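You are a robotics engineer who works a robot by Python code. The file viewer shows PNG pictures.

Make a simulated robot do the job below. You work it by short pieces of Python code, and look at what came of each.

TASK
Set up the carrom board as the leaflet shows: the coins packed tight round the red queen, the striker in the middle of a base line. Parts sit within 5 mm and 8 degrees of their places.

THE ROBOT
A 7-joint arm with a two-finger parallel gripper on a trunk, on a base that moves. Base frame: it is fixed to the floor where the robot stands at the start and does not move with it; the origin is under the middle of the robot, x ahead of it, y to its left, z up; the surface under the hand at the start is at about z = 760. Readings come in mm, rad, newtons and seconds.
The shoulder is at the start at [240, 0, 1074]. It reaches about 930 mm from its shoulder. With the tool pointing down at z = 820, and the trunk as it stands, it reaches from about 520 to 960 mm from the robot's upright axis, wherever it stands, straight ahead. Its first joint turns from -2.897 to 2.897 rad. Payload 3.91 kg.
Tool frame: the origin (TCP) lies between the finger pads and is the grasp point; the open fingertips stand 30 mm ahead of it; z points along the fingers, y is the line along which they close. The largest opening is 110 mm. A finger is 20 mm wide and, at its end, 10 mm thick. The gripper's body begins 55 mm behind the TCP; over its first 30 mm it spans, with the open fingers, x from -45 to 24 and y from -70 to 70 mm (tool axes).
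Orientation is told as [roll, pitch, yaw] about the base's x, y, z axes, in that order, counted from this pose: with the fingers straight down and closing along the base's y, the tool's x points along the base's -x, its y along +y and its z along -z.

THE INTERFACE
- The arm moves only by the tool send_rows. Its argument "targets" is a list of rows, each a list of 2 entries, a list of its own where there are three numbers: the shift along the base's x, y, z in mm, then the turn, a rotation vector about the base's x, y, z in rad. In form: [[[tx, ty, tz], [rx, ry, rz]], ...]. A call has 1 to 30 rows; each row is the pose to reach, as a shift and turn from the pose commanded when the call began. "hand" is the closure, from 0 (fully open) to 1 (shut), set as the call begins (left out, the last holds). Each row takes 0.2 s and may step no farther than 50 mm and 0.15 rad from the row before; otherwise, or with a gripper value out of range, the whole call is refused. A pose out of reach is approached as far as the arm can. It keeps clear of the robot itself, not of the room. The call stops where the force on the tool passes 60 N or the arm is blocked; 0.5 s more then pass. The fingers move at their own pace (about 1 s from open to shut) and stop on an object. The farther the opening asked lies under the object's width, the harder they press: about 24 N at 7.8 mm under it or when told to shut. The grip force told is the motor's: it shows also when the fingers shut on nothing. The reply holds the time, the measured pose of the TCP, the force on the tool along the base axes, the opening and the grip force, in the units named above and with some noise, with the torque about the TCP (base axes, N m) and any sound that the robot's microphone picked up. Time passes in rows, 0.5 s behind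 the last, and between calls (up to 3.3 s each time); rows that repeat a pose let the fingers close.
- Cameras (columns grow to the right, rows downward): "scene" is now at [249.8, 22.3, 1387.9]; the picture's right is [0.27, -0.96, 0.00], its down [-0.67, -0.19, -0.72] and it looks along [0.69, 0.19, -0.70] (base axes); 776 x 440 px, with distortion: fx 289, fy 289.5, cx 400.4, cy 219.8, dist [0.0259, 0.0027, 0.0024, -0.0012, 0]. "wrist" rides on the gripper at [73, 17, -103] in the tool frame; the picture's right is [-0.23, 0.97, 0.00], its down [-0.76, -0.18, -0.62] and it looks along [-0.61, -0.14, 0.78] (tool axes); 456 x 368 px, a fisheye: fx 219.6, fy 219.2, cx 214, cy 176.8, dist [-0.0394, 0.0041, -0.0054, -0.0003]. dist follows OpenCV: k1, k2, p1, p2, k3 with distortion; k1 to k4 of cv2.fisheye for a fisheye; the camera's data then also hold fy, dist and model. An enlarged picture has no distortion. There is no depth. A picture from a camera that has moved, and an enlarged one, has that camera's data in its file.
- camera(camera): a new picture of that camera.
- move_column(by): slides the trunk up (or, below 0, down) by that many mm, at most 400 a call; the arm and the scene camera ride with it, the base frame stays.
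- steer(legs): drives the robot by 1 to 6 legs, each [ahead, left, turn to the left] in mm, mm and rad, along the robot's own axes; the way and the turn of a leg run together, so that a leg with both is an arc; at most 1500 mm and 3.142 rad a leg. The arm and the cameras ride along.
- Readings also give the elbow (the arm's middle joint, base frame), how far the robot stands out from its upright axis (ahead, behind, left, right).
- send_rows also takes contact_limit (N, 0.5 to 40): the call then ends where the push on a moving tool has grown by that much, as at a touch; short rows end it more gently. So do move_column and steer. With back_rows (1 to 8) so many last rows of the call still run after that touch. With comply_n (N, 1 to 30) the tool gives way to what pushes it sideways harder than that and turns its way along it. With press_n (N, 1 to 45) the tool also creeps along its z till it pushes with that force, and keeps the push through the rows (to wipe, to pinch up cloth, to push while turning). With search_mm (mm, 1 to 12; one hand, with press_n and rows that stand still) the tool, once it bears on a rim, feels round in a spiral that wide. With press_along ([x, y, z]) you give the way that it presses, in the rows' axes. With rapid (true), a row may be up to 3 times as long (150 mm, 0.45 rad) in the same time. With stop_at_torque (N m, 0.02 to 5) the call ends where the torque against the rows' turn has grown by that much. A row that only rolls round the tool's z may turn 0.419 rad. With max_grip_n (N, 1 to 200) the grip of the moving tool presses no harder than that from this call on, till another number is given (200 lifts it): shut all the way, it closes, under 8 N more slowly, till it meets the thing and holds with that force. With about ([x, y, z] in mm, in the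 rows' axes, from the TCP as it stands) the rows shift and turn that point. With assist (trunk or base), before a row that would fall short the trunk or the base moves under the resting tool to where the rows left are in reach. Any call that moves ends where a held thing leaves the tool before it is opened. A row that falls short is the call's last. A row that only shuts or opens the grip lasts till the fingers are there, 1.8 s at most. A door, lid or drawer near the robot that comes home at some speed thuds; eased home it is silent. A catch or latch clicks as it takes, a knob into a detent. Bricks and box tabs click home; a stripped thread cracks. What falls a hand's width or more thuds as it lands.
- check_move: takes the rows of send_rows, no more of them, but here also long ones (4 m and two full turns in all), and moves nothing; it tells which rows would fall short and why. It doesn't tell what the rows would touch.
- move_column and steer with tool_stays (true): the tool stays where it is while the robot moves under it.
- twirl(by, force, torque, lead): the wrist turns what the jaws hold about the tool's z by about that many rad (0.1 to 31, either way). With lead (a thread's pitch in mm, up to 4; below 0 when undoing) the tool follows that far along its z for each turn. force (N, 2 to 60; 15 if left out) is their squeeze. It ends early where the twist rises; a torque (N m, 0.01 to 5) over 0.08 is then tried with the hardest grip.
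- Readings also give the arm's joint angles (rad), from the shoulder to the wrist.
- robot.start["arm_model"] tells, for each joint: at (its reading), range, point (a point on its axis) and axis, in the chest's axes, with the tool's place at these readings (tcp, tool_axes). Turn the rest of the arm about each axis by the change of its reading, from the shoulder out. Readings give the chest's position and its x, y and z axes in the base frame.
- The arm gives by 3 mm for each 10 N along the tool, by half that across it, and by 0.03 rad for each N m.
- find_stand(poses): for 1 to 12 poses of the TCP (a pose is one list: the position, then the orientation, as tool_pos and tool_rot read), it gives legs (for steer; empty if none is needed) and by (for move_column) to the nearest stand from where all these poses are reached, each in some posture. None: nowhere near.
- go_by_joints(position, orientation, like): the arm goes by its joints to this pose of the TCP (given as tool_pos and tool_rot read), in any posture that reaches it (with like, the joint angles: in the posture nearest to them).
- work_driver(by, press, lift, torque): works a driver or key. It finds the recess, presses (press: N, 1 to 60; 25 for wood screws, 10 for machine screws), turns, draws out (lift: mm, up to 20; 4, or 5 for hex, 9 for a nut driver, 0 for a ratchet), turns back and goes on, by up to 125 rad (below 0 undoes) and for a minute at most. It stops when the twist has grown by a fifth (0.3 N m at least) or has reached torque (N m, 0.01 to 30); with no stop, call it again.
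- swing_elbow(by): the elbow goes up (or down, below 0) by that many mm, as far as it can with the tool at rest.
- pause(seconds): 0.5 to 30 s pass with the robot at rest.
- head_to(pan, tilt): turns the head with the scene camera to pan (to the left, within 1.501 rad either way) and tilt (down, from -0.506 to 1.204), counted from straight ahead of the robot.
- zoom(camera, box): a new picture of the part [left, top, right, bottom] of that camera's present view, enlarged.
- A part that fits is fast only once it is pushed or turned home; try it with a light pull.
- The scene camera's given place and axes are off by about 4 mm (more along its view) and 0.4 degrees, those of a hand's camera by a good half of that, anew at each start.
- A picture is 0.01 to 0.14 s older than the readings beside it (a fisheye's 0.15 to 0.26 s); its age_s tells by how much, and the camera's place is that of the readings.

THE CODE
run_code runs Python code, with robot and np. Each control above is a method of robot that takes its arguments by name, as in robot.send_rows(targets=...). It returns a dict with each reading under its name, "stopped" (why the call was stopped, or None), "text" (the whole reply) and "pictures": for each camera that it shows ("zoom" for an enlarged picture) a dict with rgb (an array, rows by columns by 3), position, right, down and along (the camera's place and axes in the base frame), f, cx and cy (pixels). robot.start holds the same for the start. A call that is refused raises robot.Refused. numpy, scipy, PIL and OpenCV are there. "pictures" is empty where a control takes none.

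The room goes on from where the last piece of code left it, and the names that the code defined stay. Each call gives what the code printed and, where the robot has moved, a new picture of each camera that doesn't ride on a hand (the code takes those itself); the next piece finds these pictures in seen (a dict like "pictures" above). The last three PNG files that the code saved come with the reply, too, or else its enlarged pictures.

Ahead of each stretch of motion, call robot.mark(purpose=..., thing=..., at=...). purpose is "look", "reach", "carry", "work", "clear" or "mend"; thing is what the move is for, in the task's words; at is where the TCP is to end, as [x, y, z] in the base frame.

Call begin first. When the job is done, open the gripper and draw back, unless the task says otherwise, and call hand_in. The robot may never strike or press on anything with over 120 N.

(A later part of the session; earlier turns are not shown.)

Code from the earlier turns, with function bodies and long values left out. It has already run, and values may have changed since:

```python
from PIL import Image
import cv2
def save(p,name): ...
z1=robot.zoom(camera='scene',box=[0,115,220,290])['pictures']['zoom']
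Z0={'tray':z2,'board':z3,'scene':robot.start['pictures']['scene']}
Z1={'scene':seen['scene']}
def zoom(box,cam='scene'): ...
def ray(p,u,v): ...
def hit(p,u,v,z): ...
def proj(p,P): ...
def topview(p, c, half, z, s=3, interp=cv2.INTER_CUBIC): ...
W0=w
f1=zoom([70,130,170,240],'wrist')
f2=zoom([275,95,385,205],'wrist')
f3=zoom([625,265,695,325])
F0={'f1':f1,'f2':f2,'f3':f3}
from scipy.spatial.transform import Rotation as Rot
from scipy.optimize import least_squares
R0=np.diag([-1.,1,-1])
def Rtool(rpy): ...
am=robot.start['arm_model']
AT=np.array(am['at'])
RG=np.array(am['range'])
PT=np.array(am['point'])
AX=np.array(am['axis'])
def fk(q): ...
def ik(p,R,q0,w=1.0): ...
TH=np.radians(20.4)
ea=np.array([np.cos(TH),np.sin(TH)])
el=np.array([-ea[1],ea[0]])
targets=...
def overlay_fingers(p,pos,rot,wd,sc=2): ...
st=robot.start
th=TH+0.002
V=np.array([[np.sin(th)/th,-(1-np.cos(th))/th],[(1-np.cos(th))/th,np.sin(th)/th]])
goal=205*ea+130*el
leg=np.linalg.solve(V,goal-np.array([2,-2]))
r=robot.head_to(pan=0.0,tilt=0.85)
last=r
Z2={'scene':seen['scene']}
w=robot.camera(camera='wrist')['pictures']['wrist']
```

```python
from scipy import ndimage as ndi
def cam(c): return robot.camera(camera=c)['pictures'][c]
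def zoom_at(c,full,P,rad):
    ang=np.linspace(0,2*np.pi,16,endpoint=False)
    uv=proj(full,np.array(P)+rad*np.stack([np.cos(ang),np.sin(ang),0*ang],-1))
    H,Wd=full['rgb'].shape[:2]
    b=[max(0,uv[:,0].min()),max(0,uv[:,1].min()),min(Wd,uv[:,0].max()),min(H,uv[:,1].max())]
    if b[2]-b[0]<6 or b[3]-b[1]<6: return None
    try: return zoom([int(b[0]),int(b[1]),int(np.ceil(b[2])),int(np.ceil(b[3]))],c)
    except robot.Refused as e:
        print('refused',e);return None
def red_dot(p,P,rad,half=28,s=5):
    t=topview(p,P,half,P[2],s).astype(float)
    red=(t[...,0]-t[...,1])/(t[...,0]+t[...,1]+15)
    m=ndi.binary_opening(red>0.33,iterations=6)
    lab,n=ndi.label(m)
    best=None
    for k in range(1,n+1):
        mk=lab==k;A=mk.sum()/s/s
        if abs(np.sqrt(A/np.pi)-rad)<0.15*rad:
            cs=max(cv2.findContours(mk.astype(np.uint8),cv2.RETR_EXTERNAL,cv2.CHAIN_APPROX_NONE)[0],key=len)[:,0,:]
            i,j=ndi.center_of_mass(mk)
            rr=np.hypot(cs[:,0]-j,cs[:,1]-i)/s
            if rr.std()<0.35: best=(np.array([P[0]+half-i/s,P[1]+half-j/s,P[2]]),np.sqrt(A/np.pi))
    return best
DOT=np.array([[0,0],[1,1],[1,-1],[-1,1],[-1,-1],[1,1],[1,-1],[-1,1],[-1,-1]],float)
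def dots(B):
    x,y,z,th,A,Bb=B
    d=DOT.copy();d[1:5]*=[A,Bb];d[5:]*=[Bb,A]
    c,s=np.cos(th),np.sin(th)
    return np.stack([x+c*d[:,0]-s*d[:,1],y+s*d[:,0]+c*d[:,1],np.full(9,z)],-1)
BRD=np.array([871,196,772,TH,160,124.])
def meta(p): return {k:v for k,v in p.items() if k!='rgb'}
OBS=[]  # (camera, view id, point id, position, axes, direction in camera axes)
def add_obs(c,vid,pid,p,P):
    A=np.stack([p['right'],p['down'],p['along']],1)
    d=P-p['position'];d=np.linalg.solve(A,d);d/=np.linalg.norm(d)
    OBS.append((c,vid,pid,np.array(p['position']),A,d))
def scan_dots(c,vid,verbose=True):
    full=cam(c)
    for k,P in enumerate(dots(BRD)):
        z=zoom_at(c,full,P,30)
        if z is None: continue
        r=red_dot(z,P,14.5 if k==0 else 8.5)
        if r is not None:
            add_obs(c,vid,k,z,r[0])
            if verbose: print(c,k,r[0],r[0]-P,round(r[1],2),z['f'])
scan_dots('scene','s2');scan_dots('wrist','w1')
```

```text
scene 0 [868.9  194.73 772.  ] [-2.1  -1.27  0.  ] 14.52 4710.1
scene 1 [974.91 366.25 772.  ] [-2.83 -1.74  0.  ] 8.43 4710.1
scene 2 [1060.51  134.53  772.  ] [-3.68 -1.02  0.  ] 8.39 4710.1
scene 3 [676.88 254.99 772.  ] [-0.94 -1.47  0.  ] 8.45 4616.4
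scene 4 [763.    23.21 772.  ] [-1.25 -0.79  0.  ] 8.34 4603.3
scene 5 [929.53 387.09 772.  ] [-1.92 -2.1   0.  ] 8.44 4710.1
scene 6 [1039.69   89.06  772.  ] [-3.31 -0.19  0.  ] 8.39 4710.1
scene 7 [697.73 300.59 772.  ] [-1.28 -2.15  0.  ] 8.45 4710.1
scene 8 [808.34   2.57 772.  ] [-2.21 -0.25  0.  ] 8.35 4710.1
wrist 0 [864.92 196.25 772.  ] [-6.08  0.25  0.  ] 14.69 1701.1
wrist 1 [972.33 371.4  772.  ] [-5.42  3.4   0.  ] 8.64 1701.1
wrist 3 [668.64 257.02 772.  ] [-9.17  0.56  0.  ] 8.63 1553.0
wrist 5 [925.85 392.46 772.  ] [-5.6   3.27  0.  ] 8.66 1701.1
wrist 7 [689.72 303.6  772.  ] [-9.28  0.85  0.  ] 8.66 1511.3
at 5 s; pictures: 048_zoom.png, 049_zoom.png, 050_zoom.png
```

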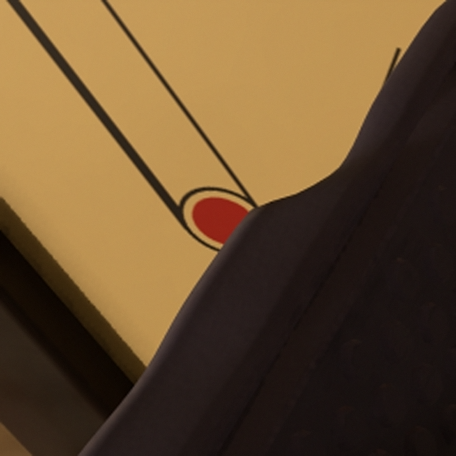

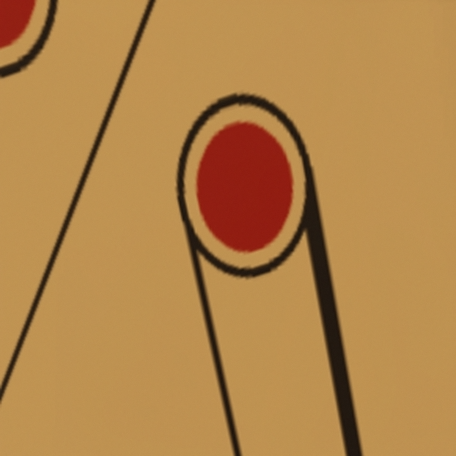

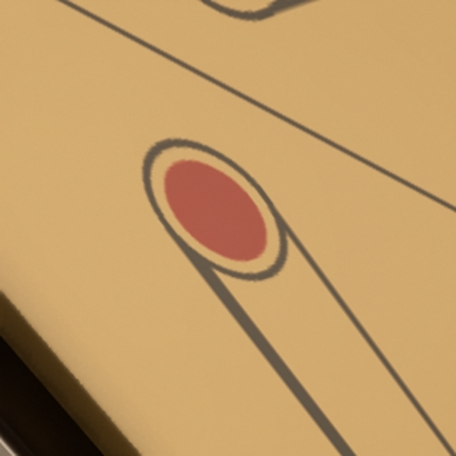

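```python
def red_dot(p,P,rad,half=28,s=5):
    t=ndi.gaussian_filter(topview(p,P,half,P[2],s).astype(float),(1,1,0))
    red=(t[...,0]-t[...,1])/(t[...,0]+t[...,1]+15)
    m=ndi.binary_opening(red>0.22,iterations=8)
    lab,n=ndi.label(m)
    best=None
    for k in range(1,n+1):
        mk=lab==k;A=mk.sum()/s/s
        if abs(np.sqrt(A/np.pi)-rad)<0.15*rad:
            cs=max(cv2.findContours(mk.astype(np.uint8),cv2.RETR_EXTERNAL,cv2.CHAIN_APPROX_NONE)[0],key=len)[:,0,:]
            i,j=ndi.center_of_mass(mk)
            rr=np.hypot(cs[:,0]-j,cs[:,1]-i)/s
            if rr.std()<0.3: best=(np.array([P[0]+half-i/s,P[1]+half-j/s,P[2]]),np.sqrt(A/np.pi))
    return best
OBS.clear();BRD=np.array([860,197,785,TH,155,121.])
scan_dots('scene','s2',False);scan_dots('wrist','w1')
# earlier stand
for k,P in enumerate(dots(BRD)):
    for nm,p in (('s0',Z0['board']),('w0',F0['f2'])):
        r=red_dot(p,P,14.5 if k==0 else 8.5)
        if r is not None: print(nm,k,r[0],r[0]-P)
CAL={'scene':np.zeros(6),'wrist':np.zeros(6)}
def corr(pos,A,e):
    return pos+A@e[:3],A@Rot.from_rotvec(e[3:]).as_matrix()
def fix(p,c):
    A=np.stack([p['right'],p['down'],p['along']],1)
    o,A2=corr(np.array(p['position']),A,CAL[c])
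    q=dict(p);q.update(position=o,right=A2[:,0],down=A2[:,1],along=A2[:,2]);return q
FREE={}
def ba(zprior=None,verbose=True):
    global BRD
    vids=sorted({o[1] for o in OBS});fids=sorted({o[2] for o in OBS if isinstance(o[2],str)})
    def f(x):
        B=x[:6];e={'scene':x[6:12],'wrist':x[12:18]};D=dots(B)
        ve=x[18:18+6*len(vids)].reshape(-1,6);fp=x[18+6*len(vids):].reshape(-1,3)
        res=[e['scene']/[3,3,5,.006,.006,.006],e['wrist']/[2,2,3,.004,.004,.004],(ve/[.25,.25,.25,.001,.001,.001]).ravel()]
        for c,vid,pid,pos,A,d in OBS:
            o,A2=corr(pos,A,e[c]+ve[vids.index(vid)])
            P=fp[fids.index(pid)] if isinstance(pid,str) else D[pid]
            v=np.linalg.solve(A2,P-o);L=np.linalg.norm(v)
            res.append((v/L-d)*L/(0.2 if isinstance(pid,str) else 0.12))
        if zprior: res.append([(B[2]-zprior[0])/zprior[1]])
        return np.concatenate(res)
    x0=np.r_[BRD,CAL['scene'],CAL['wrist'],np.zeros(6*len(vids)),np.array([FREE[k] for k in fids]).ravel()]
    s=least_squares(f,x0,x_scale='jac')
    sd=np.sqrt(np.diag(np.linalg.inv(s.jac.T@s.jac)))
    BRD=s.x[:6];CAL['scene']=s.x[6:12];CAL['wrist']=s.x[12:18]
    for k,v in zip(fids,s.x[18+6*len(vids):].reshape(-1,3)): FREE[k]=v
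    if verbose:
        u=[1,1,1,1e3,1e3,1e3]
        print('cost',2*s.cost,len(OBS));print('B',BRD,np.degrees(BRD[3]),sd[:6]);print('scene',CAL['scene']*u,sd[6:12]*u);print('wrist',CAL['wrist']*u,sd[12:18]*u)
        for v,e in zip(vids,s.x[18:18+6*len(vids)].reshape(-1,6)): print(v,e*u)
ba()
W1z=zoom([295,35,400,165],'wrist');save(W1z,'a.png');save(Z2['tray2'],'b.png');save(Z2['tray1'],'c.png')
```

```text
wrist 0 [859.62 200.51 785.  ] [-0.38  3.51  0.  ] 14.46 1701.1
wrist 1 [963.23 369.52 785.  ] [0.13 5.08 0.  ] 8.6 1701.1
wrist 3 [670.23 259.19 785.  ] [-2.31  2.81  0.  ] 8.54 1681.6
wrist 4 [756.01  31.54 785.  ] [-0.89  1.98  0.  ] 8.31 1290.1
wrist 5 [918.41 389.85 785.  ] [-0.98  5.39  0.  ] 8.6 1701.1
wrist 7 [690.51 304.   785.  ] [-2.05  3.89  0.  ] 8.55 1412.1
wrist 8 [800.83  11.27 785.  ] [0.21 1.73 0.  ] 8.27 1533.5
s0 0 [857.97 192.85 785.  ] [-2.03 -4.15  0.  ]
w0 0 [857.72 197.18 785.  ] [-2.28  0.18  0.  ]
s0 1 [962.14 361.32 785.  ] [-0.96 -3.12  0.  ]
s0 2 [1046.    133.79  785.  ] [-1.46 -3.83  0.  ]
s0 3 [669.6  251.91 785.  ] [-2.95 -4.47  0.  ]
s0 4 [753.9   24.46 785.  ] [-3.  -5.1  0. ]
w0 4 [753.77  27.93 785.  ] [-3.13 -1.63  0.  ]
s0 5 [917.57 381.73 785.  ] [-1.81 -2.73  0.  ]
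s0 6 [1025.53   89.19  785.  ] [-1.91 -4.71  0.  ]
s0 7 [690.07 296.64 785.  ] [-2.49 -3.46  0.  ]
s0 8 [798.5    4.14 785.  ] [-2.12 -5.4   0.  ]
w0 8 [798.52   7.77 785.  ] [-2.1  -1.78  0.  ]
cost 2.6884841001067286 16
B [858.44 200.   788.46   0.36 155.04 120.56] 20.64765924829221 [3.97 2.46 6.08 0.   2.11 1.64]
scene [-2.62 -0.62  1.2   1.46  0.04 -4.47] [1.99 1.96 4.66 1.14 2.36 2.62]
wrist [-1.21 -0.07 -0.02 -0.18 -0.68 -0.71] [1.72 1.74 2.93 2.34 2.34 2.68]
s2 [-0.02 -0.    0.    0.04  0.   -0.12]
w1 [-0.02 -0.   -0.   -0.01 -0.04 -0.04]
at 5 s; pictures: a.png, b.png, c.png
```

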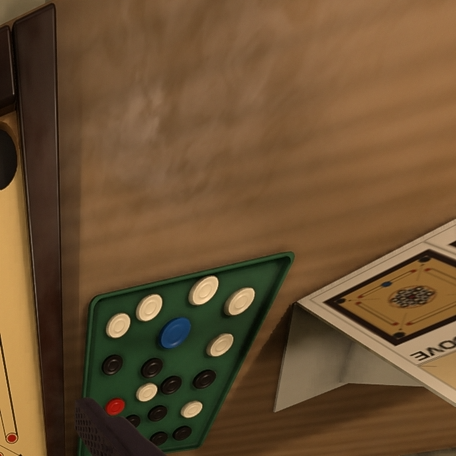

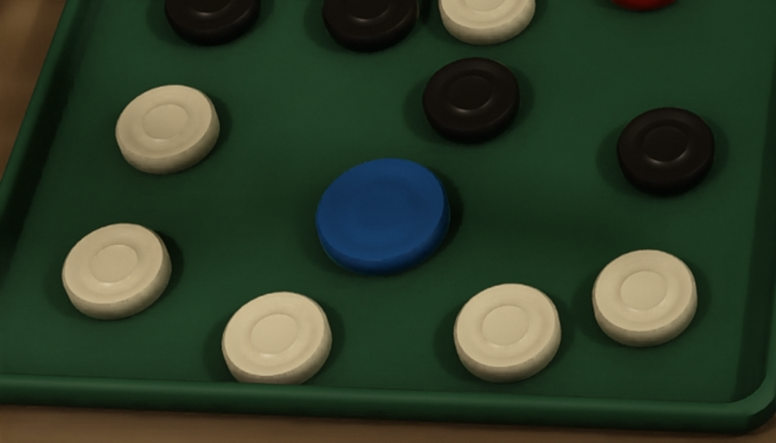

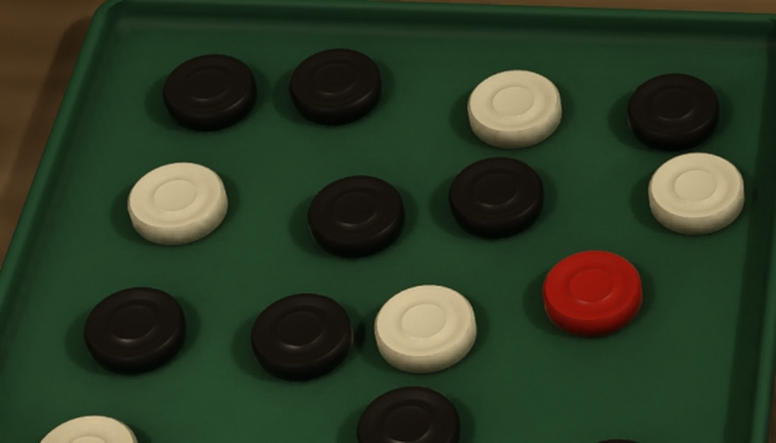

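```python
px={'K1':(323,69),'K2':(390,65),'W1':(487,77),'K3':(572,79),'W2':(306,128),'K4':(401,135),'K5':(477,125),'W3':(584,122),'K6':(283,196),'K7':(372,200),'W4':(439,195),'Q':(528,175),'W5':(257,267),'K8':(430,250),'K9':(540,279),'S':(380,316),'W6':(228,347),'W7':(320,387),'W8':(450,382),'W9':(528,362)}
ZT=768.
pt=fix(Z2['tray'],'scene')
COIN={k:hit(pt,*v,ZT) for k,v in px.items()}
def feat(im,kind):
    im=im.astype(float);R,G,B=im[...,0],im[...,1],im[...,2]
    if kind=='W': return np.log(R+12)
    if kind=='K': return -(G-R)/(G+R+10)*3
    if kind=='Q': return (R-G)/(R+G+10)*2
    if kind=='S': return (B-G)/(B+G+10)*3
def fit_coin(p,P,kind,R=15.5,T=8.,rho=2.,free=False,win=4.,fe=None,ret=False,mask=None):
    F=ndi.gaussian_filter((fe or feat)(p['rgb'],kind),1.5)
    c=np.array(P[:2],float);z=P[2]
    ang=np.linspace(0,2*np.pi,120,endpoint=False);n=np.stack([np.cos(ang),np.sin(ang)],-1)
    for it,w in enumerate([win,max(win/2,1.5),1.0]):
        k=(c-p['position'][:2])/(p['position'][2]-z);kn=n@k
        b=c+(R-rho)*n+(T/2-rho)*np.sign(kn)[:,None]*k+rho*(n+kn[:,None]*k)/np.sqrt(1+kn**2)[:,None]
        s=np.arange(-w,w+.01,.05)
        pts=b[:,None,:]+s[None,:,None]*n[:,None,:]
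        uv=proj(p,np.c_[pts.reshape(-1,2),np.full(pts.shape[0]*pts.shape[1],z)])
        v=ndi.map_coordinates(F,[uv[:,1],uv[:,0]],order=1,mode='nearest').reshape(pts.shape[:2])
        g=-ndi.gaussian_filter1d(v,3,axis=1,order=1,mode='nearest')
        j=g.argmax(1);gm=g.max(1);ok=(gm>0.25*np.percentile(gm,80))&(j>1)&(j<len(s)-2)
        if mask is not None: ok&=mask(b,n)
        if ok.sum()<12: return None
        e=s[j]
        A=np.c_[n,np.ones(len(n))]
        if free: A=np.c_[A,np.abs(kn)/2]
        pr=np.zeros(A.shape[1]);pr[2]=0 if free else 1
        x=least_squares(lambda x:np.r_[(A@x-e)[ok],pr*x],np.zeros(A.shape[1]),loss='cauchy',f_scale=[.8,.3,.12][it]).x
        c=c+x[:2];R+=x[2]
        if free and it>0: T+=x[3]
        res=(A@x-e);inl=ok&(abs(res)<0.25)
    out=dict(c=np.r_[c,z],R=R,T=T,inl=inl.mean())
    if ret: out['pts']=(b+e[:,None]*n)[inl]
    return out
def scan_coins(c,vid,names,free=False,add=True,verbose=True,minin=0.7):
    full=cam(c);out={}
    for k in names:
        P=COIN[k];z=zoom_at(c,fix(full,c),P,32)
        if z is None: continue
        zf=fix(z,c)
        r=fit_coin(zf,P,k[0],R=20.5 if k=='S' else 15.5,free=free)
        if r is None: continue
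        if verbose: print(c,k,r['c'],r['c']-P,'R %.2f T %.2f inl %.2f'%(r['R'],r['T'],r['inl']))
        if r['inl']>minin:
            out[k]=r
            if add:
                uv=proj(zf,r['c'])[0];add_obs(c,vid,k,z,hit(z,uv[0],uv[1],P[2]));FREE.setdefault(k,r['c'])
    return out
o=scan_coins('scene','s2',list(COIN),free=True)
for k in o: COIN[k]=o[k]['c']
o=scan_coins('wrist','w1',['Q','W4','S','W5','W6','W7','W8','W9','K8','K9','W2'],free=True)
ba()
for k,v in FREE.items(): print(k,v)
save(Z2['centre'],'a.png')
```

```text
scene K1 [880.18 713.98 768.  ] [0.84 0.3  0.  ] R 14.30 T 8.13 inl 0.78
scene K2 [897.13 676.8  768.  ] [ 0.3  -0.45  0.  ] R 14.31 T 8.20 inl 0.75
scene W1 [908.23 617.14 768.  ] [-0.25 -0.16  0.  ] R 15.07 T 8.11 inl 1.00
scene K3 [925.69 568.54 768.  ] [0.54 0.08 0.  ] R 14.38 T 7.80 inl 0.81
scene W2 [833.04 697.68 768.  ] [ 0.06 -0.01  0.  ] R 15.07 T 8.11 inl 1.00
scene K4 [848.48 642.73 768.  ] [ 0.75 -0.24  0.  ] R 14.40 T 7.73 inl 0.76
scene K5 [871.6  605.46 768.  ] [1.   0.37 0.  ] R 14.43 T 6.94 inl 0.78
scene W3 [894.78 546.79 768.  ] [-0.26 -0.5   0.  ] R 15.07 T 8.11 inl 1.00
scene K6 [783.5 682.7 768. ] [0.5  0.24 0.  ] R 14.34 T 7.73 inl 0.78
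scene K7 [799.04 634.41 768.  ] [0.95 0.13 0.  ] R 14.46 T 7.52 inl 0.84
scene W4 [814.63 600.81 768.  ] [-0.01 -0.07  0.  ] R 15.10 T 7.96 inl 1.00
scene Q [845.21 559.63 768.  ] [-0.65 -0.82  0.  ] R 14.98 T 8.37 inl 1.00
scene W5 [734.91 668.73 768.  ] [ 0.26 -0.12  0.  ] R 15.08 T 8.01 inl 1.00
scene K8 [778.24 587.21 768.  ] [0.32 0.02 0.  ] R 14.44 T 7.56 inl 0.80
scene K9 [781.59 522.59 768.  ] [ 0.4 -0.3  0. ] R 14.38 T 7.72 inl 0.84
scene S [729.49 591.01 768.  ] [-0.13 -0.08  0.  ] R 19.52 T 8.13 inl 0.90
scene W6 [684.74 654.31 768.  ] [-0.06 -0.36  0.  ] R 15.07 T 8.03 inl 1.00
scene W7 [680.24 598.02 768.  ] [-0.18  0.12  0.  ] R 15.07 T 8.10 inl 0.82
scene W8 [706.14 537.63 768.  ] [-0.04 -0.41  0.  ] R 15.11 T 7.88 inl 1.00
scene W9 [730.83 505.82 768.  ] [-0.16 -0.51  0.  ] R 15.10 T 7.94 inl 1.00
wrist Q [840.83 561.93 768.  ] [-4.39  2.31  0.  ] R 15.21 T 8.08 inl 0.83
wrist W4 [809.84 603.5  768.  ] [-4.78  2.69  0.  ] R 15.21 T 8.06 inl 0.99
wrist S [723.65 593.54 768.  ] [-5.83  2.54  0.  ] R 19.63 T 8.36 inl 0.84
wrist W5 [729.18 672.12 768.  ] [-5.74  3.39  0.  ] R 15.11 T 8.32 inl 0.93
wrist W6 [678.44 657.47 768.  ] [-6.3   3.16  0.  ] R 15.04 T 8.45 inl 0.90
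wrist W7 [673.89 600.54 768.  ] [-6.36  2.52  0.  ] R 15.08 T 8.46 inl 0.93
wrist W8 [700.08 539.62 768.  ] [-6.06  1.99  0.  ] R 15.16 T 8.40 inl 0.91
wrist W9 [725.08 507.44 768.  ] [-5.75  1.62  0.  ] R 15.17 T 8.42 inl 0.93
wrist K8 [772.74 590.03 768.  ] [-5.5   2.82  0.  ] R 14.65 T 7.23 inl 0.72
wrist K9 [776.17 524.59 768.  ] [-5.42  1.99  0.  ] R 14.68 T 7.03 inl 0.88
wrist W2 [828.45 701.48 768.  ] [-4.59  3.81  0.  ] R 15.16 T 8.32 inl 0.99
cost 3.1902096914899523 47
B [858.25 200.08 788.6    0.36 154.97 120.51] 20.648965849633512 [3.87 2.43 6.06 0.   2.09 1.63]
scene [-2.63 -0.56  1.28  1.47 -0.01 -4.47] [1.97 1.9  4.64 1.13 2.36 2.6 ]
wrist [-1.21 -0.04 -0.05  0.15 -0.59 -0.63] [1.71 1.73 2.93 1.5  2.2  2.62]
s2 [-0.02 -0.    0.    0.04 -0.   -0.12]
w1 [-0.02 -0.   -0.    0.01 -0.04 -0.04]
K1 [1773.44 1489.39 -330.33]
K2 [ 400.99  296.15 1357.93]
W1 [993.25 671.46 669.  ]
K3 [1038.43  628.17  640.96]
W2 [824.94 690.25 778.98]
K4 [ 387.5   285.84 1373.25]
K5 [1196.85  820.77  361.07]
W3 [1099.68  652.92  523.23]
K6 [1717.14 1615.36 -656.05]
K7 [ 2901.06  2412.9  -2318.82]
W4 [806.89 595.14 778.95]
Q [836.94 554.74 778.96]
W5 [728.58 661.79 778.99]
K8 [770.73 581.48 779.68]
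K9 [774.08 518.14 779.57]
S [723.21 585.43 779.07]
W6 [679.32 647.62 778.96]
W7 [674.9  592.33 778.97]
W8 [700.32 533.06 779.05]
W9 [724.59 501.85 779.01]
at 5 s; pictures: a.png
```

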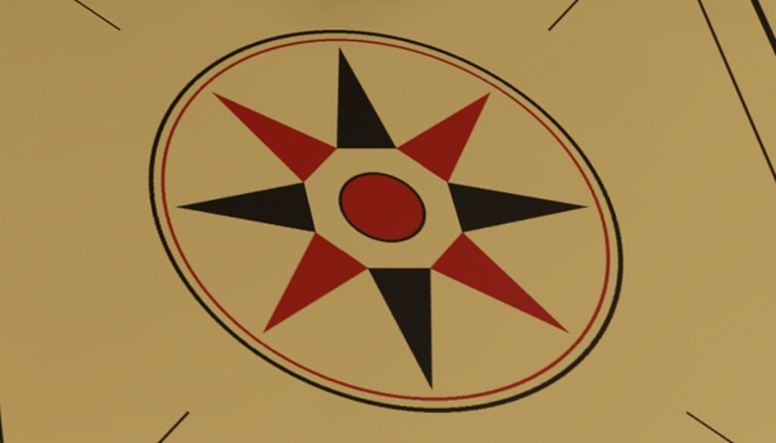

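```python
def tri(obs):
    A=np.zeros((3,3));b=np.zeros(3)
    for p,u,v in obs:
        d=ray(p,u,v)[0];M=np.eye(3)-np.outer(d,d);A+=M;b+=M@p['position']
    return np.linalg.solve(A,b)
fs=lambda p:fix(p,'scene');fw=lambda p:fix(p,'wrist')
LT=tri([(fs(z1),379,26),(fs(Z1['leaf']),643,46),(fs(Z2['scene']),231,132)])
LB=tri([(fs(z1),487,290),(fs(Z1['leaf']),645,415),(fs(Z2['tray']),88,321),(fw(W1z),297,302)])
LF=tri([(fs(z1),492,198),(fs(Z2['tray']),68,80),(fw(W1z),274,411)])
print('leaflet top right',LT,'bottom right',LB,'foot',LF)
def feat(im,kind):
    im=im.astype(float);R,G,B=im[...,0],im[...,1],im[...,2]
    if kind=='W': return np.sqrt(R+5)/6
    if kind=='K': return -np.log(0.3*R+0.6*G+0.1*B+8)
    if kind=='Q': return (R-G)/(R+G+10)*2
    if kind=='S': return (B-G)/(B+G+10)*3
OBS[:]=[o for o in OBS if not (isinstance(o[2],str) and o[2][0]=='K')]
o=scan_coins('scene','s2',[k for k in COIN if k[0]=='K'],free=True,add=False,minin=0.4)
a=topview(fs(Z2['tray']),[800,612],190,768,s=2.5)
a=(255*(a/255.)**0.6).astype(np.uint8)
for k,P in COIN.items():
    c=(int((612+190-P[1])*2.5),int((990-P[0])*2.5));cv2.circle(a,c,38,(255,255,0),1);cv2.putText(a,k,(c[0]-15,c[1]+5),0,0.6,(255,0,255),2)
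Image.fromarray(a).save('a.png')
z=zoom_at('scene',fs(Z2['scene']),COIN['K4'],32);Image.fromarray((255*(z['rgb']/255.)**0.5).astype(np.uint8)).save('b.png')
```

```text
leaflet top right [ 786.84  831.2  1024.17] bottom right [669.39 729.5  772.51] foot [812.44 847.24 771.47]
scene K1 [879.58 713.54 768.  ] [-0.6  -0.44  0.  ] R 14.46 T 9.35 inl 0.80
scene K2 [896.51 676.34 768.  ] [-0.62 -0.46  0.  ] R 14.49 T 9.39 inl 0.77
scene K3 [924.97 568.24 768.  ] [-0.72 -0.3   0.  ] R 14.42 T 9.44 inl 0.72
scene K4 [847.73 642.19 768.  ] [-0.75 -0.53  0.  ] R 14.40 T 9.90 inl 0.85
scene K5 [870.5  604.87 768.  ] [-1.1  -0.59  0.  ] R 14.35 T 9.92 inl 0.84
scene K6 [782.72 681.98 768.  ] [-0.78 -0.72  0.  ] R 14.45 T 9.97 inl 0.68
scene K7 [798.28 633.85 768.  ] [-0.75 -0.55  0.  ] R 14.55 T 9.69 inl 0.78
scene K8 [777.28 586.74 768.  ] [-0.96 -0.48  0.  ] R 14.50 T 10.02 inl 0.65
scene K9 [780.71 522.16 768.  ] [-0.88 -0.44  0.  ] R 14.77 T 9.38 inl 0.65
at 5 s; pictures: a.png, b.png
```

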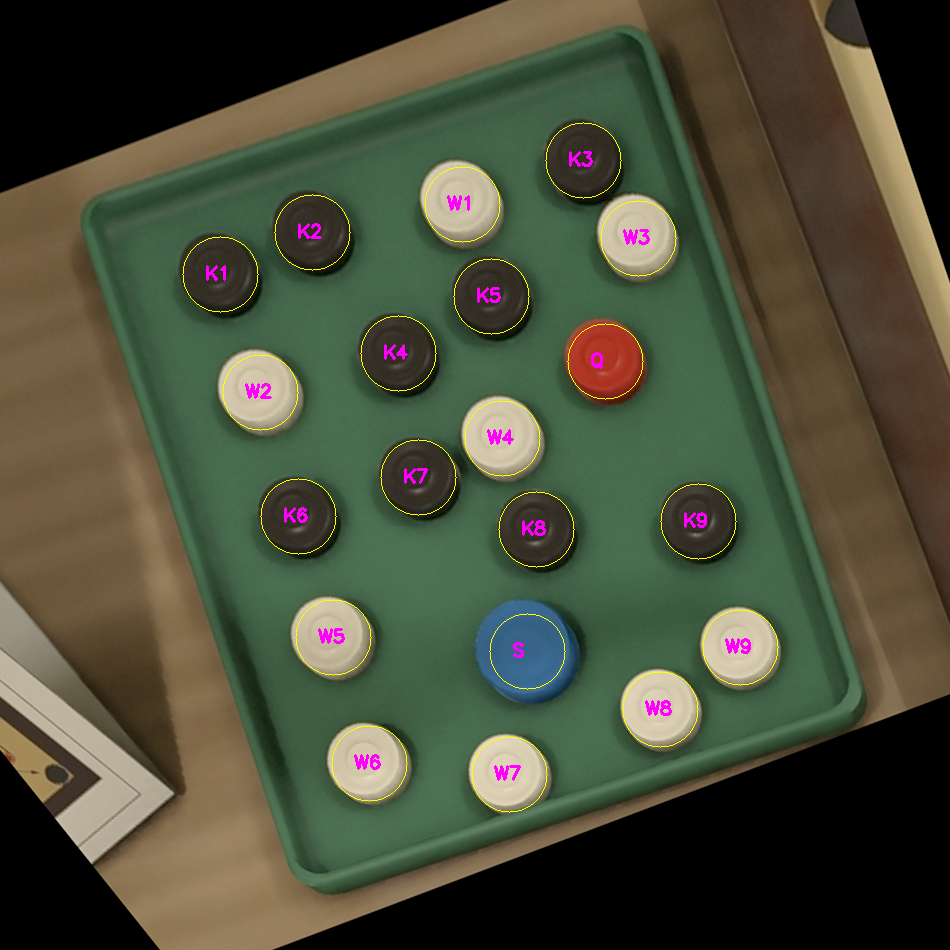

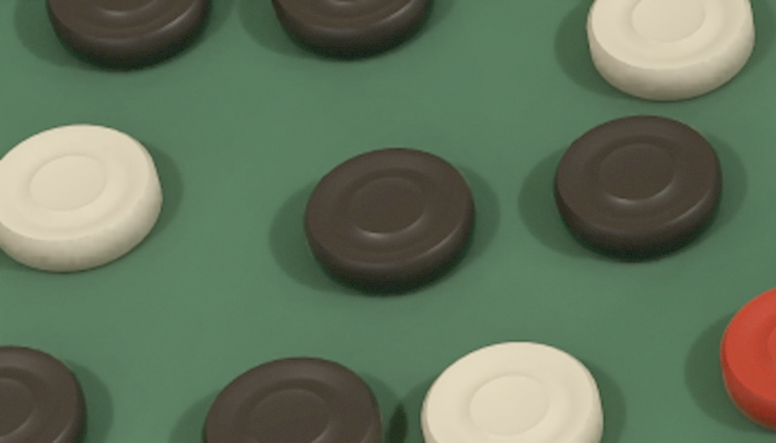

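```python
TH=BRD[3]
def H(wd): return float(np.clip(1-wd/110.,0,1))
def pos(): return np.array(last['tool_pos'])
def brief(r): print('t',r['t'],r['tool_pos'],r['tool_rot'],'F',r['contact_force'],'w',r['grip_width'],r['finger_force'],'q7',r['joint angles'][6],r['stopped'] or '')
def curve(pts,rad=40):
    pts=[np.array(p,float) for p in pts];out=[pts[0]]
    for i in range(1,len(pts)-1):
        a,b,c=pts[i-1],pts[i],pts[i+1];la,lc=np.linalg.norm(a-b),np.linalg.norm(c-b)
        if la<1e-6 or lc<1e-6: continue
        p0=b+(a-b)*min(rad/la,0.65 if i==1 else 0.5);p2=b+(c-b)*min(rad/lc,0.65 if i==len(pts)-2 else 0.5)
        out+=[(1-t)**2*p0+2*t*(1-t)*b+t*t*p2 for t in np.linspace(0,1,16)]
    out.append(pts[-1]);return np.array(out)
def make_rows(way,yaw,step=45,nmin=2,rad=40,hold=0,turn=(0,1)):
    p0=pos();C=curve([p0]+list(way),rad)
    s=np.r_[0,np.cumsum(np.linalg.norm(np.diff(C,axis=0),axis=1))];L=max(s[-1],1e-6)
    rv=Rot.from_matrix(Rtool([0,0,yaw])@Rtool(last['tool_rot']).T).as_rotvec()
    for n in range(nmin,31):
        t=(np.arange(n)+.5)/n;v=np.minimum(1,np.minimum(t,1-t)/0.22);u=np.cumsum(v)/v.sum()
        P=np.stack([np.interp(u*L,s,C[:,k]) for k in range(3)],-1)-p0
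        ur=np.clip((u-turn[0])/(turn[1]-turn[0]),0,1)
        if np.diff(np.r_[0,u]).max()*L<=step and np.diff(np.r_[0,ur]).max()*np.linalg.norm(rv)<=0.145: break
    rows=[[p.tolist(),(rv*k).tolist()] for p,k in zip(P,ur)]
    return rows+[rows[-1]]*hold
def go(way,yaw,wd=None,step=45,nmin=2,rad=40,hold=0,turn=(0,1),check=False,**kw):
    global last
    rows=make_rows(way,yaw,step,nmin,rad,hold,turn)
    if check: print(robot.check_move(targets=rows)['text'])
    if wd is not None: kw['hand']=H(wd)
    last=robot.send_rows(targets=rows,**kw);brief(last);return last
def grip(wd,n=1,**kw):
    global last
    last=robot.send_rows(targets=[[[0,0,0],[0,0,0]]]*n,hand=H(wd),**kw);brief(last);return last
q=np.array([841,557,0.]);yq=TH-np.radians(30)
rows=make_rows([q+[0,0,930],q+[0,0,850]],yq,rad=80)
print(robot.check_move(targets=rows))
robot.mark(purpose='reach',thing='red queen',at=[841,557,800])
r=go([q+[0,0,930],q+[0,0,850]],yq,wd=40,rad=80)
print(r['text'],r['pictures'].keys())
w=cam('wrist');Image.fromarray(w['rgb']).resize((912,736),Image.BICUBIC).save('w.png')
```

```text
{'stopped': None, 'text': 'every row is in reach', 'every row is in reach': '', 'pictures': {}}
t 7.6 [839.2, 556.6, 849.9] [-0.005, -0.003, -0.164] F [0.3, -0.1, -0.2] w 39.7 0.0 q7 -1.621 
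t: 7.6
tool_pos: [839.2, 556.6, 849.9]
tool_rot: [-0.005, -0.003, -0.164]
contact_force: [0.3, -0.1, -0.2]
wrist_torque: [0.0, -0.01, 0.0]
grip_width: 39.7
finger_force: 0.0
joint angles: [0.614, 1.656, -1.702, 1.628, -1.492, 1.438, -1.621]
elbow: [727.6, 217.7, 1099.3]
joints allow a turn about the tool's z of: [4.712, -1.396]
trunk travel left (down, up): [-589.0, 94.0]
robot x, y, heading: [151.0, 193.9, 0.347]
stands out: [825.0, 340.0, 340.0, 340.0]
chest position: [278.2, 240.1, 1072.7]
chest axes: [[0.9383, 0.3457, 0.0], [-0.3457, 0.9383, 0.0001], [0.0, -0.0001, 1.0]]
head pan, tilt: [0.002, 0.85] dict_keys([])
at 8 s; pictures: scene, w.png
```

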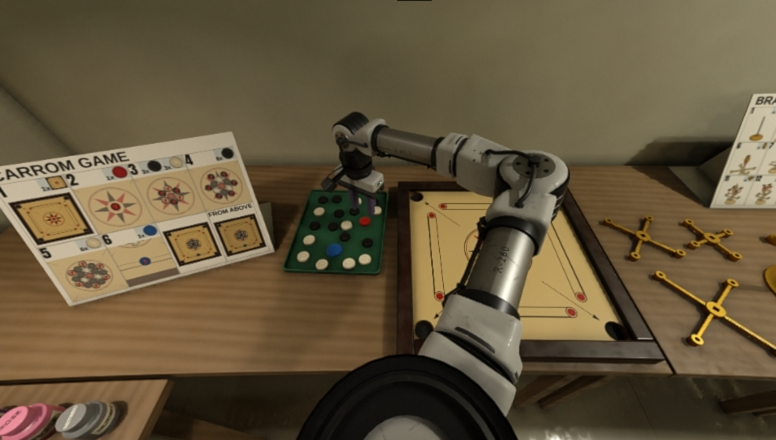

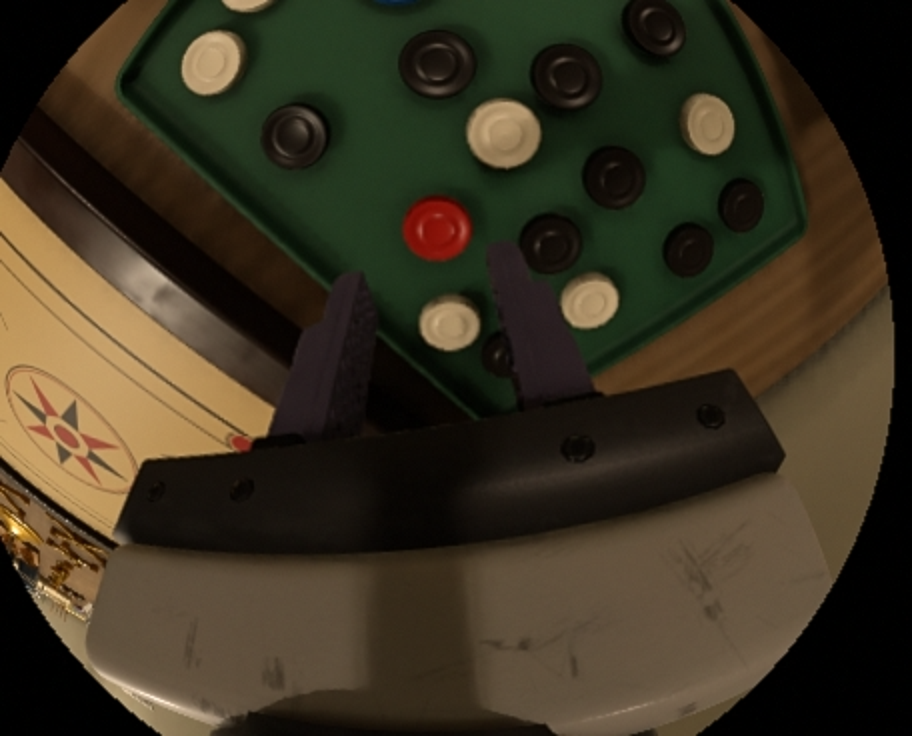

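```python
def feat(im,kind):
    im=im.astype(float);R,G,B=im[...,0],im[...,1],im[...,2]
    if kind=='W': return np.sqrt(R+5)/6
    if kind=='K': return -np.sqrt(np.maximum(G-0.45*R,0)+1)/3
    if kind=='Q': return (R-G)/(R+G+10)*2
    if kind=='S': return (B-G)/(B+G+10)*3
for k in o: COIN[k]=(COIN[k]+o[k]['c'])/2
o=scan_coins('wrist','w2',['Q','W4','W1','W2','W3','W9'],free=True)
ba()
for k in ['Q','W4','W1','W2','W3','W9','W6','S']: print(k,FREE[k])
g=zoom([160,90,280,190],'wrist');G2=g;L2=last
Image.fromarray(overlay_fingers(fw(g),pos(),last['tool_rot'],last['grip_width'],2)).save('a.png')
g=zoom([335,185,395,230]);G2s=g
Image.fromarray(overlay_fingers(fs(g),pos(),last['tool_rot'],last['grip_width'],1)).save('b.png')
```

```text
wrist Q [841.65 561.02 768.  ] [-3.56  1.4   0.  ] R 15.43 T 6.49 inl 0.93
wrist W4 [810.28 603.6  768.  ] [-4.35  2.8   0.  ] R 15.53 T 5.95 inl 0.93
wrist W1 [905.91 619.87 768.  ] [-2.31  2.73  0.  ] R 15.44 T 7.75 inl 0.94
wrist W2 [829.17 702.78 768.  ] [-3.87  5.1   0.  ] R 15.28 T 8.37 inl 0.86
wrist W3 [891.94 547.81 768.  ] [-2.84  1.02  0.  ] R 15.13 T 8.85 inl 0.82
wrist W9 [724.03 505.18 768.  ] [-6.8  -0.63  0.  ] R 7.56 T 14.26 inl 0.38
cost 8.42479707598366 41
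B [865.47 197.88 779.18   0.36 158.13 122.96] 20.636782508474816 [1.17 1.11 2.18 0.   0.41 0.32]
scene [-3.05 -0.4  -2.33  1.52  0.11 -4.33] [1.8  1.63 2.62 1.13 1.77 1.97]
wrist [-1.62  1.74  4.3  -0.23 -0.91 -0.66] [1.21 1.48 2.01 1.45 1.66 2.  ]
s2 [-0.02 -0.   -0.01  0.04  0.   -0.12]
w1 [ 0.04  0.07 -0.03  0.03  0.21  0.15]
w2 [-0.07 -0.04  0.06 -0.04 -0.26 -0.19]
Q [843.61 559.5  769.78]
W4 [813.16 601.07 769.27]
W1 [906.14 616.86 770.26]
W2 [831.61 698.13 769.35]
W3 [892.73 546.55 770.09]
W9 [729.13 505.8  769.41]
W6 [682.97 654.54 769.36]
S [727.74 591.08 769.48]
at 8 s; pictures: a.png, b.png
```

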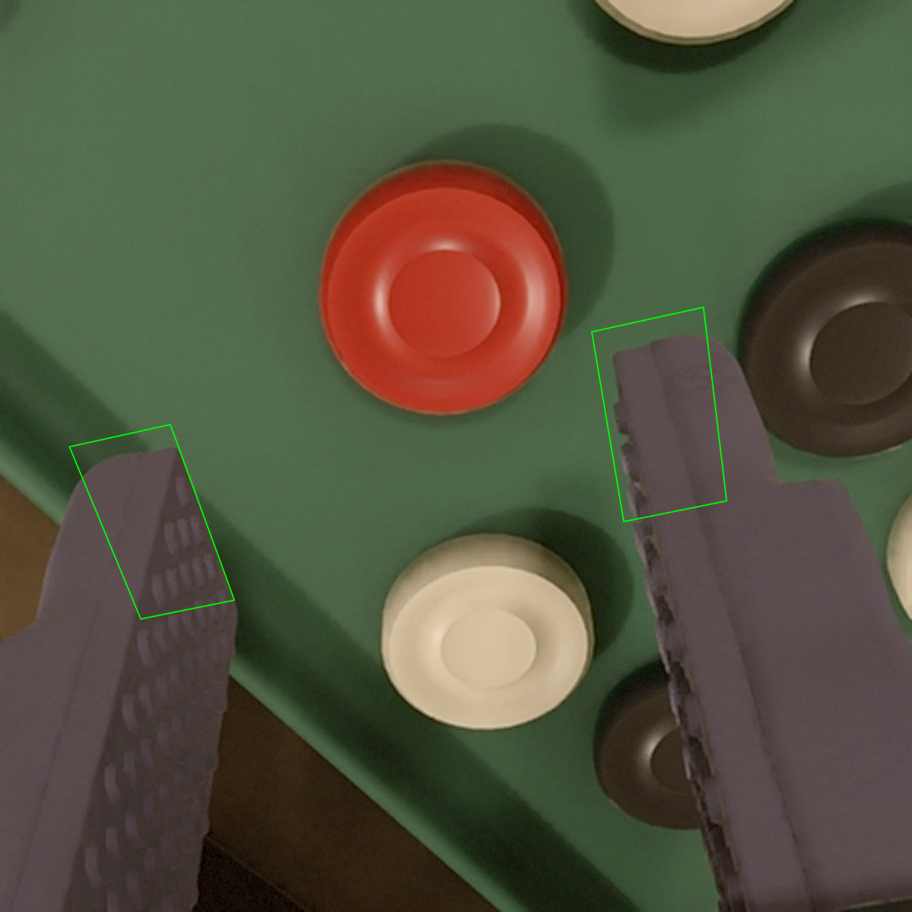

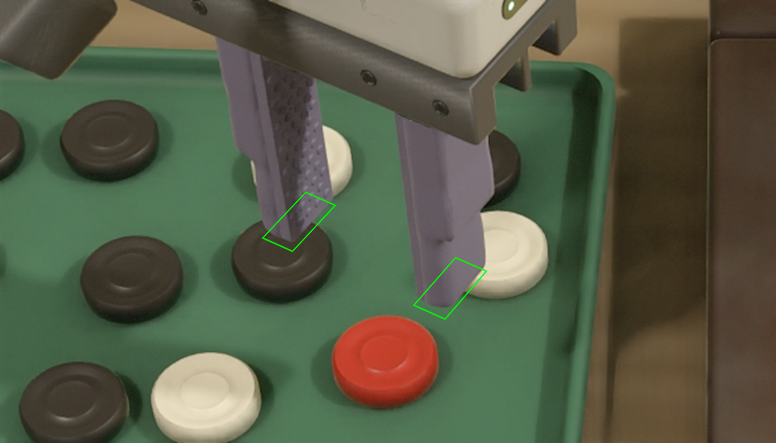

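```python
def fit_coin(p,P,kind,R=15.0,T=8.,bul=1.3,free=False,win=4.,fe=None,ret=False,mask=None):
    F=ndi.gaussian_filter((fe or feat)(p['rgb'],kind),1.2)
    c=np.array(P[:2],float);z=P[2];o=p['position']
    ang=np.linspace(0,2*np.pi,120,endpoint=False);n=np.stack([np.cos(ang),np.sin(ang)],-1)
    zz=np.linspace(-T/2,T/2,17)
    for it,w in enumerate([win,max(win/2,1.5),1.0]):
        m=(o[2]-z)/(o[2]-z-zz);cc=o[:2]+(c-o[:2])*m[:,None];rr=(R-bul*(2*zz/T)**2)*m
        jj=(n@cc.T+rr).argmax(1);b=cc[jj]+rr[jj,None]*n
        s=np.arange(-w,w+.01,.05)
        pts=b[:,None,:]+s[None,:,None]*n[:,None,:]
        uv=proj(p,np.c_[pts.reshape(-1,2),np.full(pts.shape[0]*pts.shape[1],z)])
        v=ndi.map_coordinates(F,[uv[:,1],uv[:,0]],order=1,mode='nearest').reshape(pts.shape[:2])
        g=-ndi.gaussian_filter1d(v,3,axis=1,order=1,mode='nearest')
        j=g.argmax(1);gm=g.max(1);ok=(gm>0.2*np.percentile(gm,80))&(j>1)&(j<len(s)-2)
        if mask is not None: ok&=mask(b,n)
        if ok.sum()<12: return None
        e=s[j];A=np.c_[n,np.ones(len(n))]
        pr=np.array([0,0,0 if (free and it>0) else (5 if it==0 else 1.5)])
        x=least_squares(lambda x:np.r_[(A@x-e)[ok],np.repeat(pr[2]*x[2]/5,25)],np.zeros(3),loss='cauchy',f_scale=[.8,.3,.12][it]).x
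        c=c+x[:2];R+=x[2]
        res=(A@x-e);inl=ok&(abs(res)<0.25)
    out=dict(c=np.r_[c,z],R=R,T=res[inl].std() if inl.any() else 9,inl=inl.mean())
    if ret: out['pts']=(b+e[:,None]*n)[inl]
    return out
for k in ['Q','W4','W1','W2','W3','W9','W6','S','W5','W7','W8']: COIN[k]=np.r_[FREE[k][:2],769.5]
fullw=cam('wrist');fulls=cam('scene')
for c,full in (('wrist',fullw),('scene',fulls)):
  for k in ['W4','W2']:
    z=fix(zoom_at(c,fix(full,c),COIN[k],30),c)
    print(c,k,[(b,T,round(r['R'],2),round(r['T'],3)) for b in (0.8,1.2,1.6) for T in (7.5,8,8.5) for r in [fit_coin(z,COIN[k],'W',bul=b,T=T,free=True)]])
FING=[]
def addf(c,p,sc,reading,items):
    R=Rtool(reading['tool_rot']);t=np.array(reading['tool_pos'])
    A=np.stack([p['right'],p['down'],p['along']],1)
    for sx,sy,u,v in items:
        d=np.linalg.solve(A,ray(p,(u+.5)/sc-.5,(v+.5)/sc-.5)[0])
        FING.append((c,np.array(p['position']),A,d/np.linalg.norm(d),R,t,sx,sy,reading['grip_width']))
addf('wrist',G2,2,L2,[(1,-1,175,448),(-1,-1,236,605),(1,1,615,353)])
addf('wrist',f1,1.5,st,[(1,-1,491,130),(-1,-1,549,242)])
addf('wrist',f2,1.5,st,[(1,1,92,236),(-1,1,91,339)])
addf('scene',G2s,1,L2,[(1,1,293,240),(-1,1,331,197),(1,-1,417,298)])
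FG=np.array([9.,1.,30.]);ZT=769.5
def ba(zprior=None,verbose=True,ztprior=None):
    global BRD,FG,ZT,VE
    vids=sorted({o[1] for o in OBS});fids=sorted({o[2] for o in OBS if isinstance(o[2],str)})
    def f(x,show=False):
        B=x[:6];e={'scene':x[6:12],'wrist':x[12:18]};D=dots(B);hw,dl,zt=x[18:21]
        ve=x[22:22+6*len(vids)].reshape(-1,6);fp=x[22+6*len(vids):].reshape(-1,2)
        res=[e['scene']/[3,3,5,.006,.006,.006],e['wrist']/[2,2,3,.004,.004,.004],(ve/[.25,.25,.25,.001,.001,.001]).ravel(),[(zt-30)/1.]]
        EE={}
        for c,vid,pid,ps,A,d in OBS:
            if vid not in EE: ee=e[c]+ve[vids.index(vid)];EE[vid]=(ee[:3],Rot.from_rotvec(ee[3:]).as_matrix())
            P=np.r_[fp[fids.index(pid)],x[21]] if isinstance(pid,str) else D[pid]
            v=((P-ps)@A-EE[vid][0])@EE[vid][1];L=np.linalg.norm(v)
            res.append((v/L-d)*L/(0.2 if isinstance(pid,str) else 0.12))
        for c,ps,A,d,R,t,sx,sy,wd in FING:
            o,A2=corr(ps,A,e[c]);v=(R@[sx*hw,sy*(wd/2+dl),zt]+t-o)@A2;L=np.linalg.norm(v)
            res.append((v/L-d)*L/(0.3 if c=='wrist' else 0.6))
            if show: print(c,(v/L-d)*L)
        if zprior: res.append([(B[2]-zprior[0])/zprior[1]])
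        if ztprior: res.append([(x[21]-ztprior[0])/ztprior[1]])
        return np.concatenate(res)
    x0=np.r_[BRD,CAL['scene'],CAL['wrist'],FG,ZT,np.zeros(6*len(vids)),np.array([FREE[k][:2] for k in fids]).ravel()]
    s=least_squares(f,x0,x_scale='jac')
    sd=np.sqrt(np.diag(np.linalg.inv(s.jac.T@s.jac)))
    BRD=s.x[:6];CAL['scene']=s.x[6:12];CAL['wrist']=s.x[12:18];FG=s.x[18:21];ZT=s.x[21]
    for k,v in zip(fids,s.x[22+6*len(vids):].reshape(-1,2)): FREE[k]=np.r_[v,ZT]
    VE=dict(zip(vids,s.x[22:22+6*len(vids)].reshape(-1,6)))
    if verbose:
        u=[1,1,1,1e3,1e3,1e3];f(s.x,verbose==2)
        print('cost',2*s.cost,len(OBS));print('B',BRD,np.degrees(BRD[3]),sd[:6]);print('scene',CAL['scene']*u,sd[6:12]*u);print('wrist',CAL['wrist']*u,sd[12:18]*u)
        print('finger',FG,sd[18:21],'ZT',ZT,sd[21])
        for v,e in VE.items(): print(v,e*u)
OBS[:]=[o for o in OBS if o[1]!='w2']
o=scan_coins('wrist','w2',['Q','W4','W1','W2','W3','W9'],free=True)
ba(verbose=2)
for k in ['Q','W4','W1','W2','W3','W9','W6','S']: print(k,FREE[k])
```

```text
wrist W4 [(0.8, 7.5, np.float64(15.23), np.float64(0.084)), (0.8, 8, np.float64(15.21), np.float64(0.08)), (0.8, 8.5, np.float64(15.19), np.float64(0.078)), (1.2, 7.5, np.float64(15.29), np.float64(0.1)), (1.2, 8, np.float64(15.27), np.float64(0.097)), (1.2, 8.5, np.float64(15.26), np.float64(0.092)), (1.6, 7.5, np.float64(15.31), np.float64(0.106)), (1.6, 8, np.float64(15.3), np.float64(0.105)), (1.6, 8.5, np.float64(15.29), np.float64(0.101))]
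wrist W2 [(0.8, 7.5, np.float64(15.16), np.float64(0.112)), (0.8, 8, np.float64(15.06), np.float64(0.118)), (0.8, 8.5, np.float64(14.99), np.float64(0.11)), (1.2, 7.5, np.float64(15.47), np.float64(0.093)), (1.2, 8, np.float64(15.35), np.float64(0.094)), (1.2, 8.5, np.float64(15.23), np.float64(0.107)), (1.6, 7.5, np.float64(15.7), np.float64(0.114)), (1.6, 8, np.float64(15.6), np.float64(0.096)), (1.6, 8.5, np.float64(15.48), np.float64(0.093))]
scene W4 [(0.8, 7.5, np.float64(15.13), np.float64(0.12)), (0.8, 8, np.float64(14.99), np.float64(0.114)), (0.8, 8.5, np.float64(14.89), np.float64(0.123)), (1.2, 7.5, np.float64(15.48), np.float64(0.102)), (1.2, 8, np.float64(15.32), np.float64(0.133)), (1.2, 8.5, np.float64(15.15), np.float64(0.121)), (1.6, 7.5, np.float64(15.8), np.float64(0.094)), (1.6, 8, np.float64(15.63), np.float64(0.09)), (1.6, 8.5, np.float64(15.48), np.float64(0.117))]
scene W2 [(0.8, 7.5, np.float64(15.1), np.float64(0.088)), (0.8, 8, np.float64(14.91), np.float64(0.109)), (0.8, 8.5, np.float64(14.66), np.float64(0.102)), (1.2, 7.5, np.float64(15.48), np.float64(0.083)), (1.2, 8, np.float64(15.27), np.float64(0.113)), (1.2, 8.5, np.float64(15.07), np.float64(0.104)), (1.6, 7.5, np.float64(15.83), np.float64(0.077)), (1.6, 8, np.float64(15.64), np.float64(0.077)), (1.6, 8.5, np.float64(15.44), np.float64(0.114))]
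wrist Q [843.79 559.59 769.5 ] [0.18 0.09 0.  ] R 15.25 T 0.10 inl 0.95
wrist W4 [812.97 601.12 769.5 ] [-0.19  0.05  0.  ] R 15.28 T 0.09 inl 0.93
wrist W1 [906.51 617.08 769.5 ] [0.37 0.22 0.  ] R 15.42 T 0.10 inl 0.90
wrist W2 [831.49 697.95 769.5 ] [-0.12 -0.18  0.  ] R 15.42 T 0.10 inl 0.83
wrist W3 [892.84 546.65 769.5 ] [0.11 0.1  0.  ] R 15.45 T 0.10 inl 0.80
wrist W9 [728.37 505.92 769.5 ] [-0.76  0.12  0.  ] R 15.48 T 0.09 inl 0.70
wrist [ 0.12 -0.02  0.01]
wrist [-0.08  0.51  0.04]
wrist [-0.17  0.04  0.03]
wrist [-0.07  0.02 -0.02]
wrist [ 0.03 -0.36 -0.  ]
wrist [ 0.11 -0.04 -0.05]
wrist [-0.01 -0.17 -0.03]
scene [-0.38  0.18 -0.05]
scene [0.18 0.22 0.04]
scene [ 0.18 -0.31  0.02]
cost 17.960862264443847 41
B [864.34 196.65 778.55   0.36 158.39 123.16] 20.738285618297603 [0.61 0.46 1.15 0.   0.27 0.21]
scene [-1.87  1.12 -4.33  1.08 -1.23 -5.57] [0.85 0.79 1.37 0.79 1.13 1.53]
wrist [-2.87  0.55  3.29  0.09  0.35 -2.  ] [0.24 0.6  0.99 1.39 1.35 1.4 ]
finger [ 9.38  0.88 29.83] [0.13 0.23 0.91] ZT 768.7889033578742 1.1213938583684162
s2 [-0.01 -0.01 -0.01  0.25  0.01 -0.09]
w1 [ 0.08  0.05 -0.07  0.13  0.29  0.26]
w2 [-0.08 -0.02  0.11 -0.18 -0.18 -0.35]
Q [842.02 559.06 768.79]
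W4 [811.17 600.45 768.79]
W1 [904.99 616.84 768.79]
W2 [829.5  697.69 768.79]
W3 [891.5  546.15 768.79]
W9 [727.22 504.88 768.79]
W6 [680.7  653.8  768.79]
S [725.69 590.36 768.79]
at 8 s; pictures: 139_zoom.png, 140_zoom.png, 141_zoom.png
```

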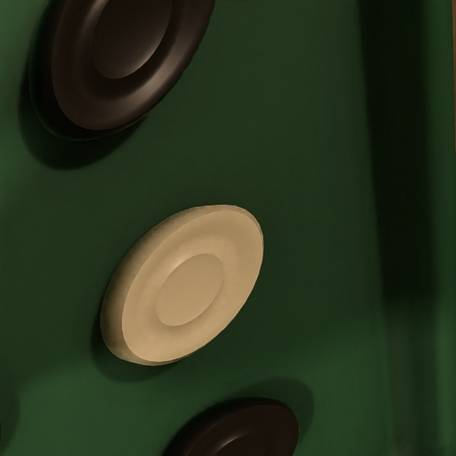

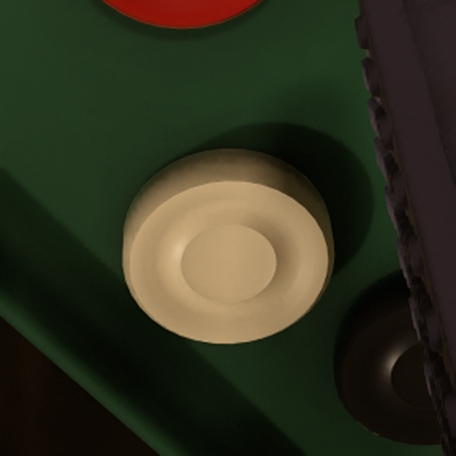

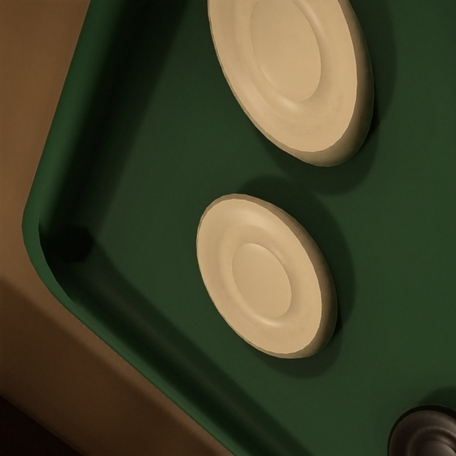

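```python
fit_coin.__defaults__=(15.1,8.,1.05,False,4.,None,False,None)
for k in FREE:
    if k[0]!='K': COIN[k]=FREE[k].copy()
w=cam('wrist');Rt=Rtool(last['tool_rot'])
print('cam in tool',Rt.T@(w['position']-pos()), Rtool(st['tool_rot']).T@(W0['position']-st['tool_pos']))
q=np.r_[COIN['Q'][:2],0]
robot.mark(purpose='reach',thing='red queen',at=(q+[0,0,796.3]).tolist())
go([q+[0,0,808]],yq,step=20,nmin=3)
go([q+[0,0,796.3]],yq,step=5,nmin=3,contact_limit=5)
o=scan_coins('wrist','w3',['Q','W4','W1','W2','W3','W9'],free=True)
g=zoom([160,90,280,190],'wrist')
Image.fromarray(overlay_fingers(fw(g),pos(),last['tool_rot'],last['grip_width'],2)).save('a.png')
g=zoom([340,200,390,238])
Image.fromarray(overlay_fingers(fs(g),pos(),last['tool_rot'],last['grip_width'],1)).save('b.png')
```

```text
cam in tool [  71.68   19.2  -101.91] [  72.29   18.97 -101.3 ]
t 8.5 [844.8, 559.3, 807.6] [0.003, 0.002, -0.163] F [0.5, 0.5, 0.0] w 39.7 0.2 q7 -1.635 
t 9.5 [841.8, 558.9, 796.3] [0.003, 0.002, -0.163] F [0.5, -0.2, -0.7] w 39.7 0.0 q7 -1.628 
wrist Q [842.27 557.78 768.79] [ 0.25 -1.29  0.  ] R 15.24 T 0.12 inl 0.88
wrist W4 [811.19 599.44 768.79] [ 0.02 -1.01  0.  ] R 15.32 T 0.11 inl 0.84
wrist W1 [905.55 616.06 768.79] [ 0.56 -0.78  0.  ] R 15.09 T 0.12 inl 0.68
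wrist W2 [829.71 696.95 768.79] [ 0.21 -0.73  0.  ] R 15.27 T 0.10 inl 0.72
wrist W3 [892.07 544.78 768.79] [ 0.57 -1.37  0.  ] R 15.24 T 0.09 inl 0.78
wrist W9 [726.8  503.6  768.79] [-0.42 -1.28  0.  ] R 15.30 T 0.13 inl 0.74
at 10 s; pictures: scene, a.png, b.png
```

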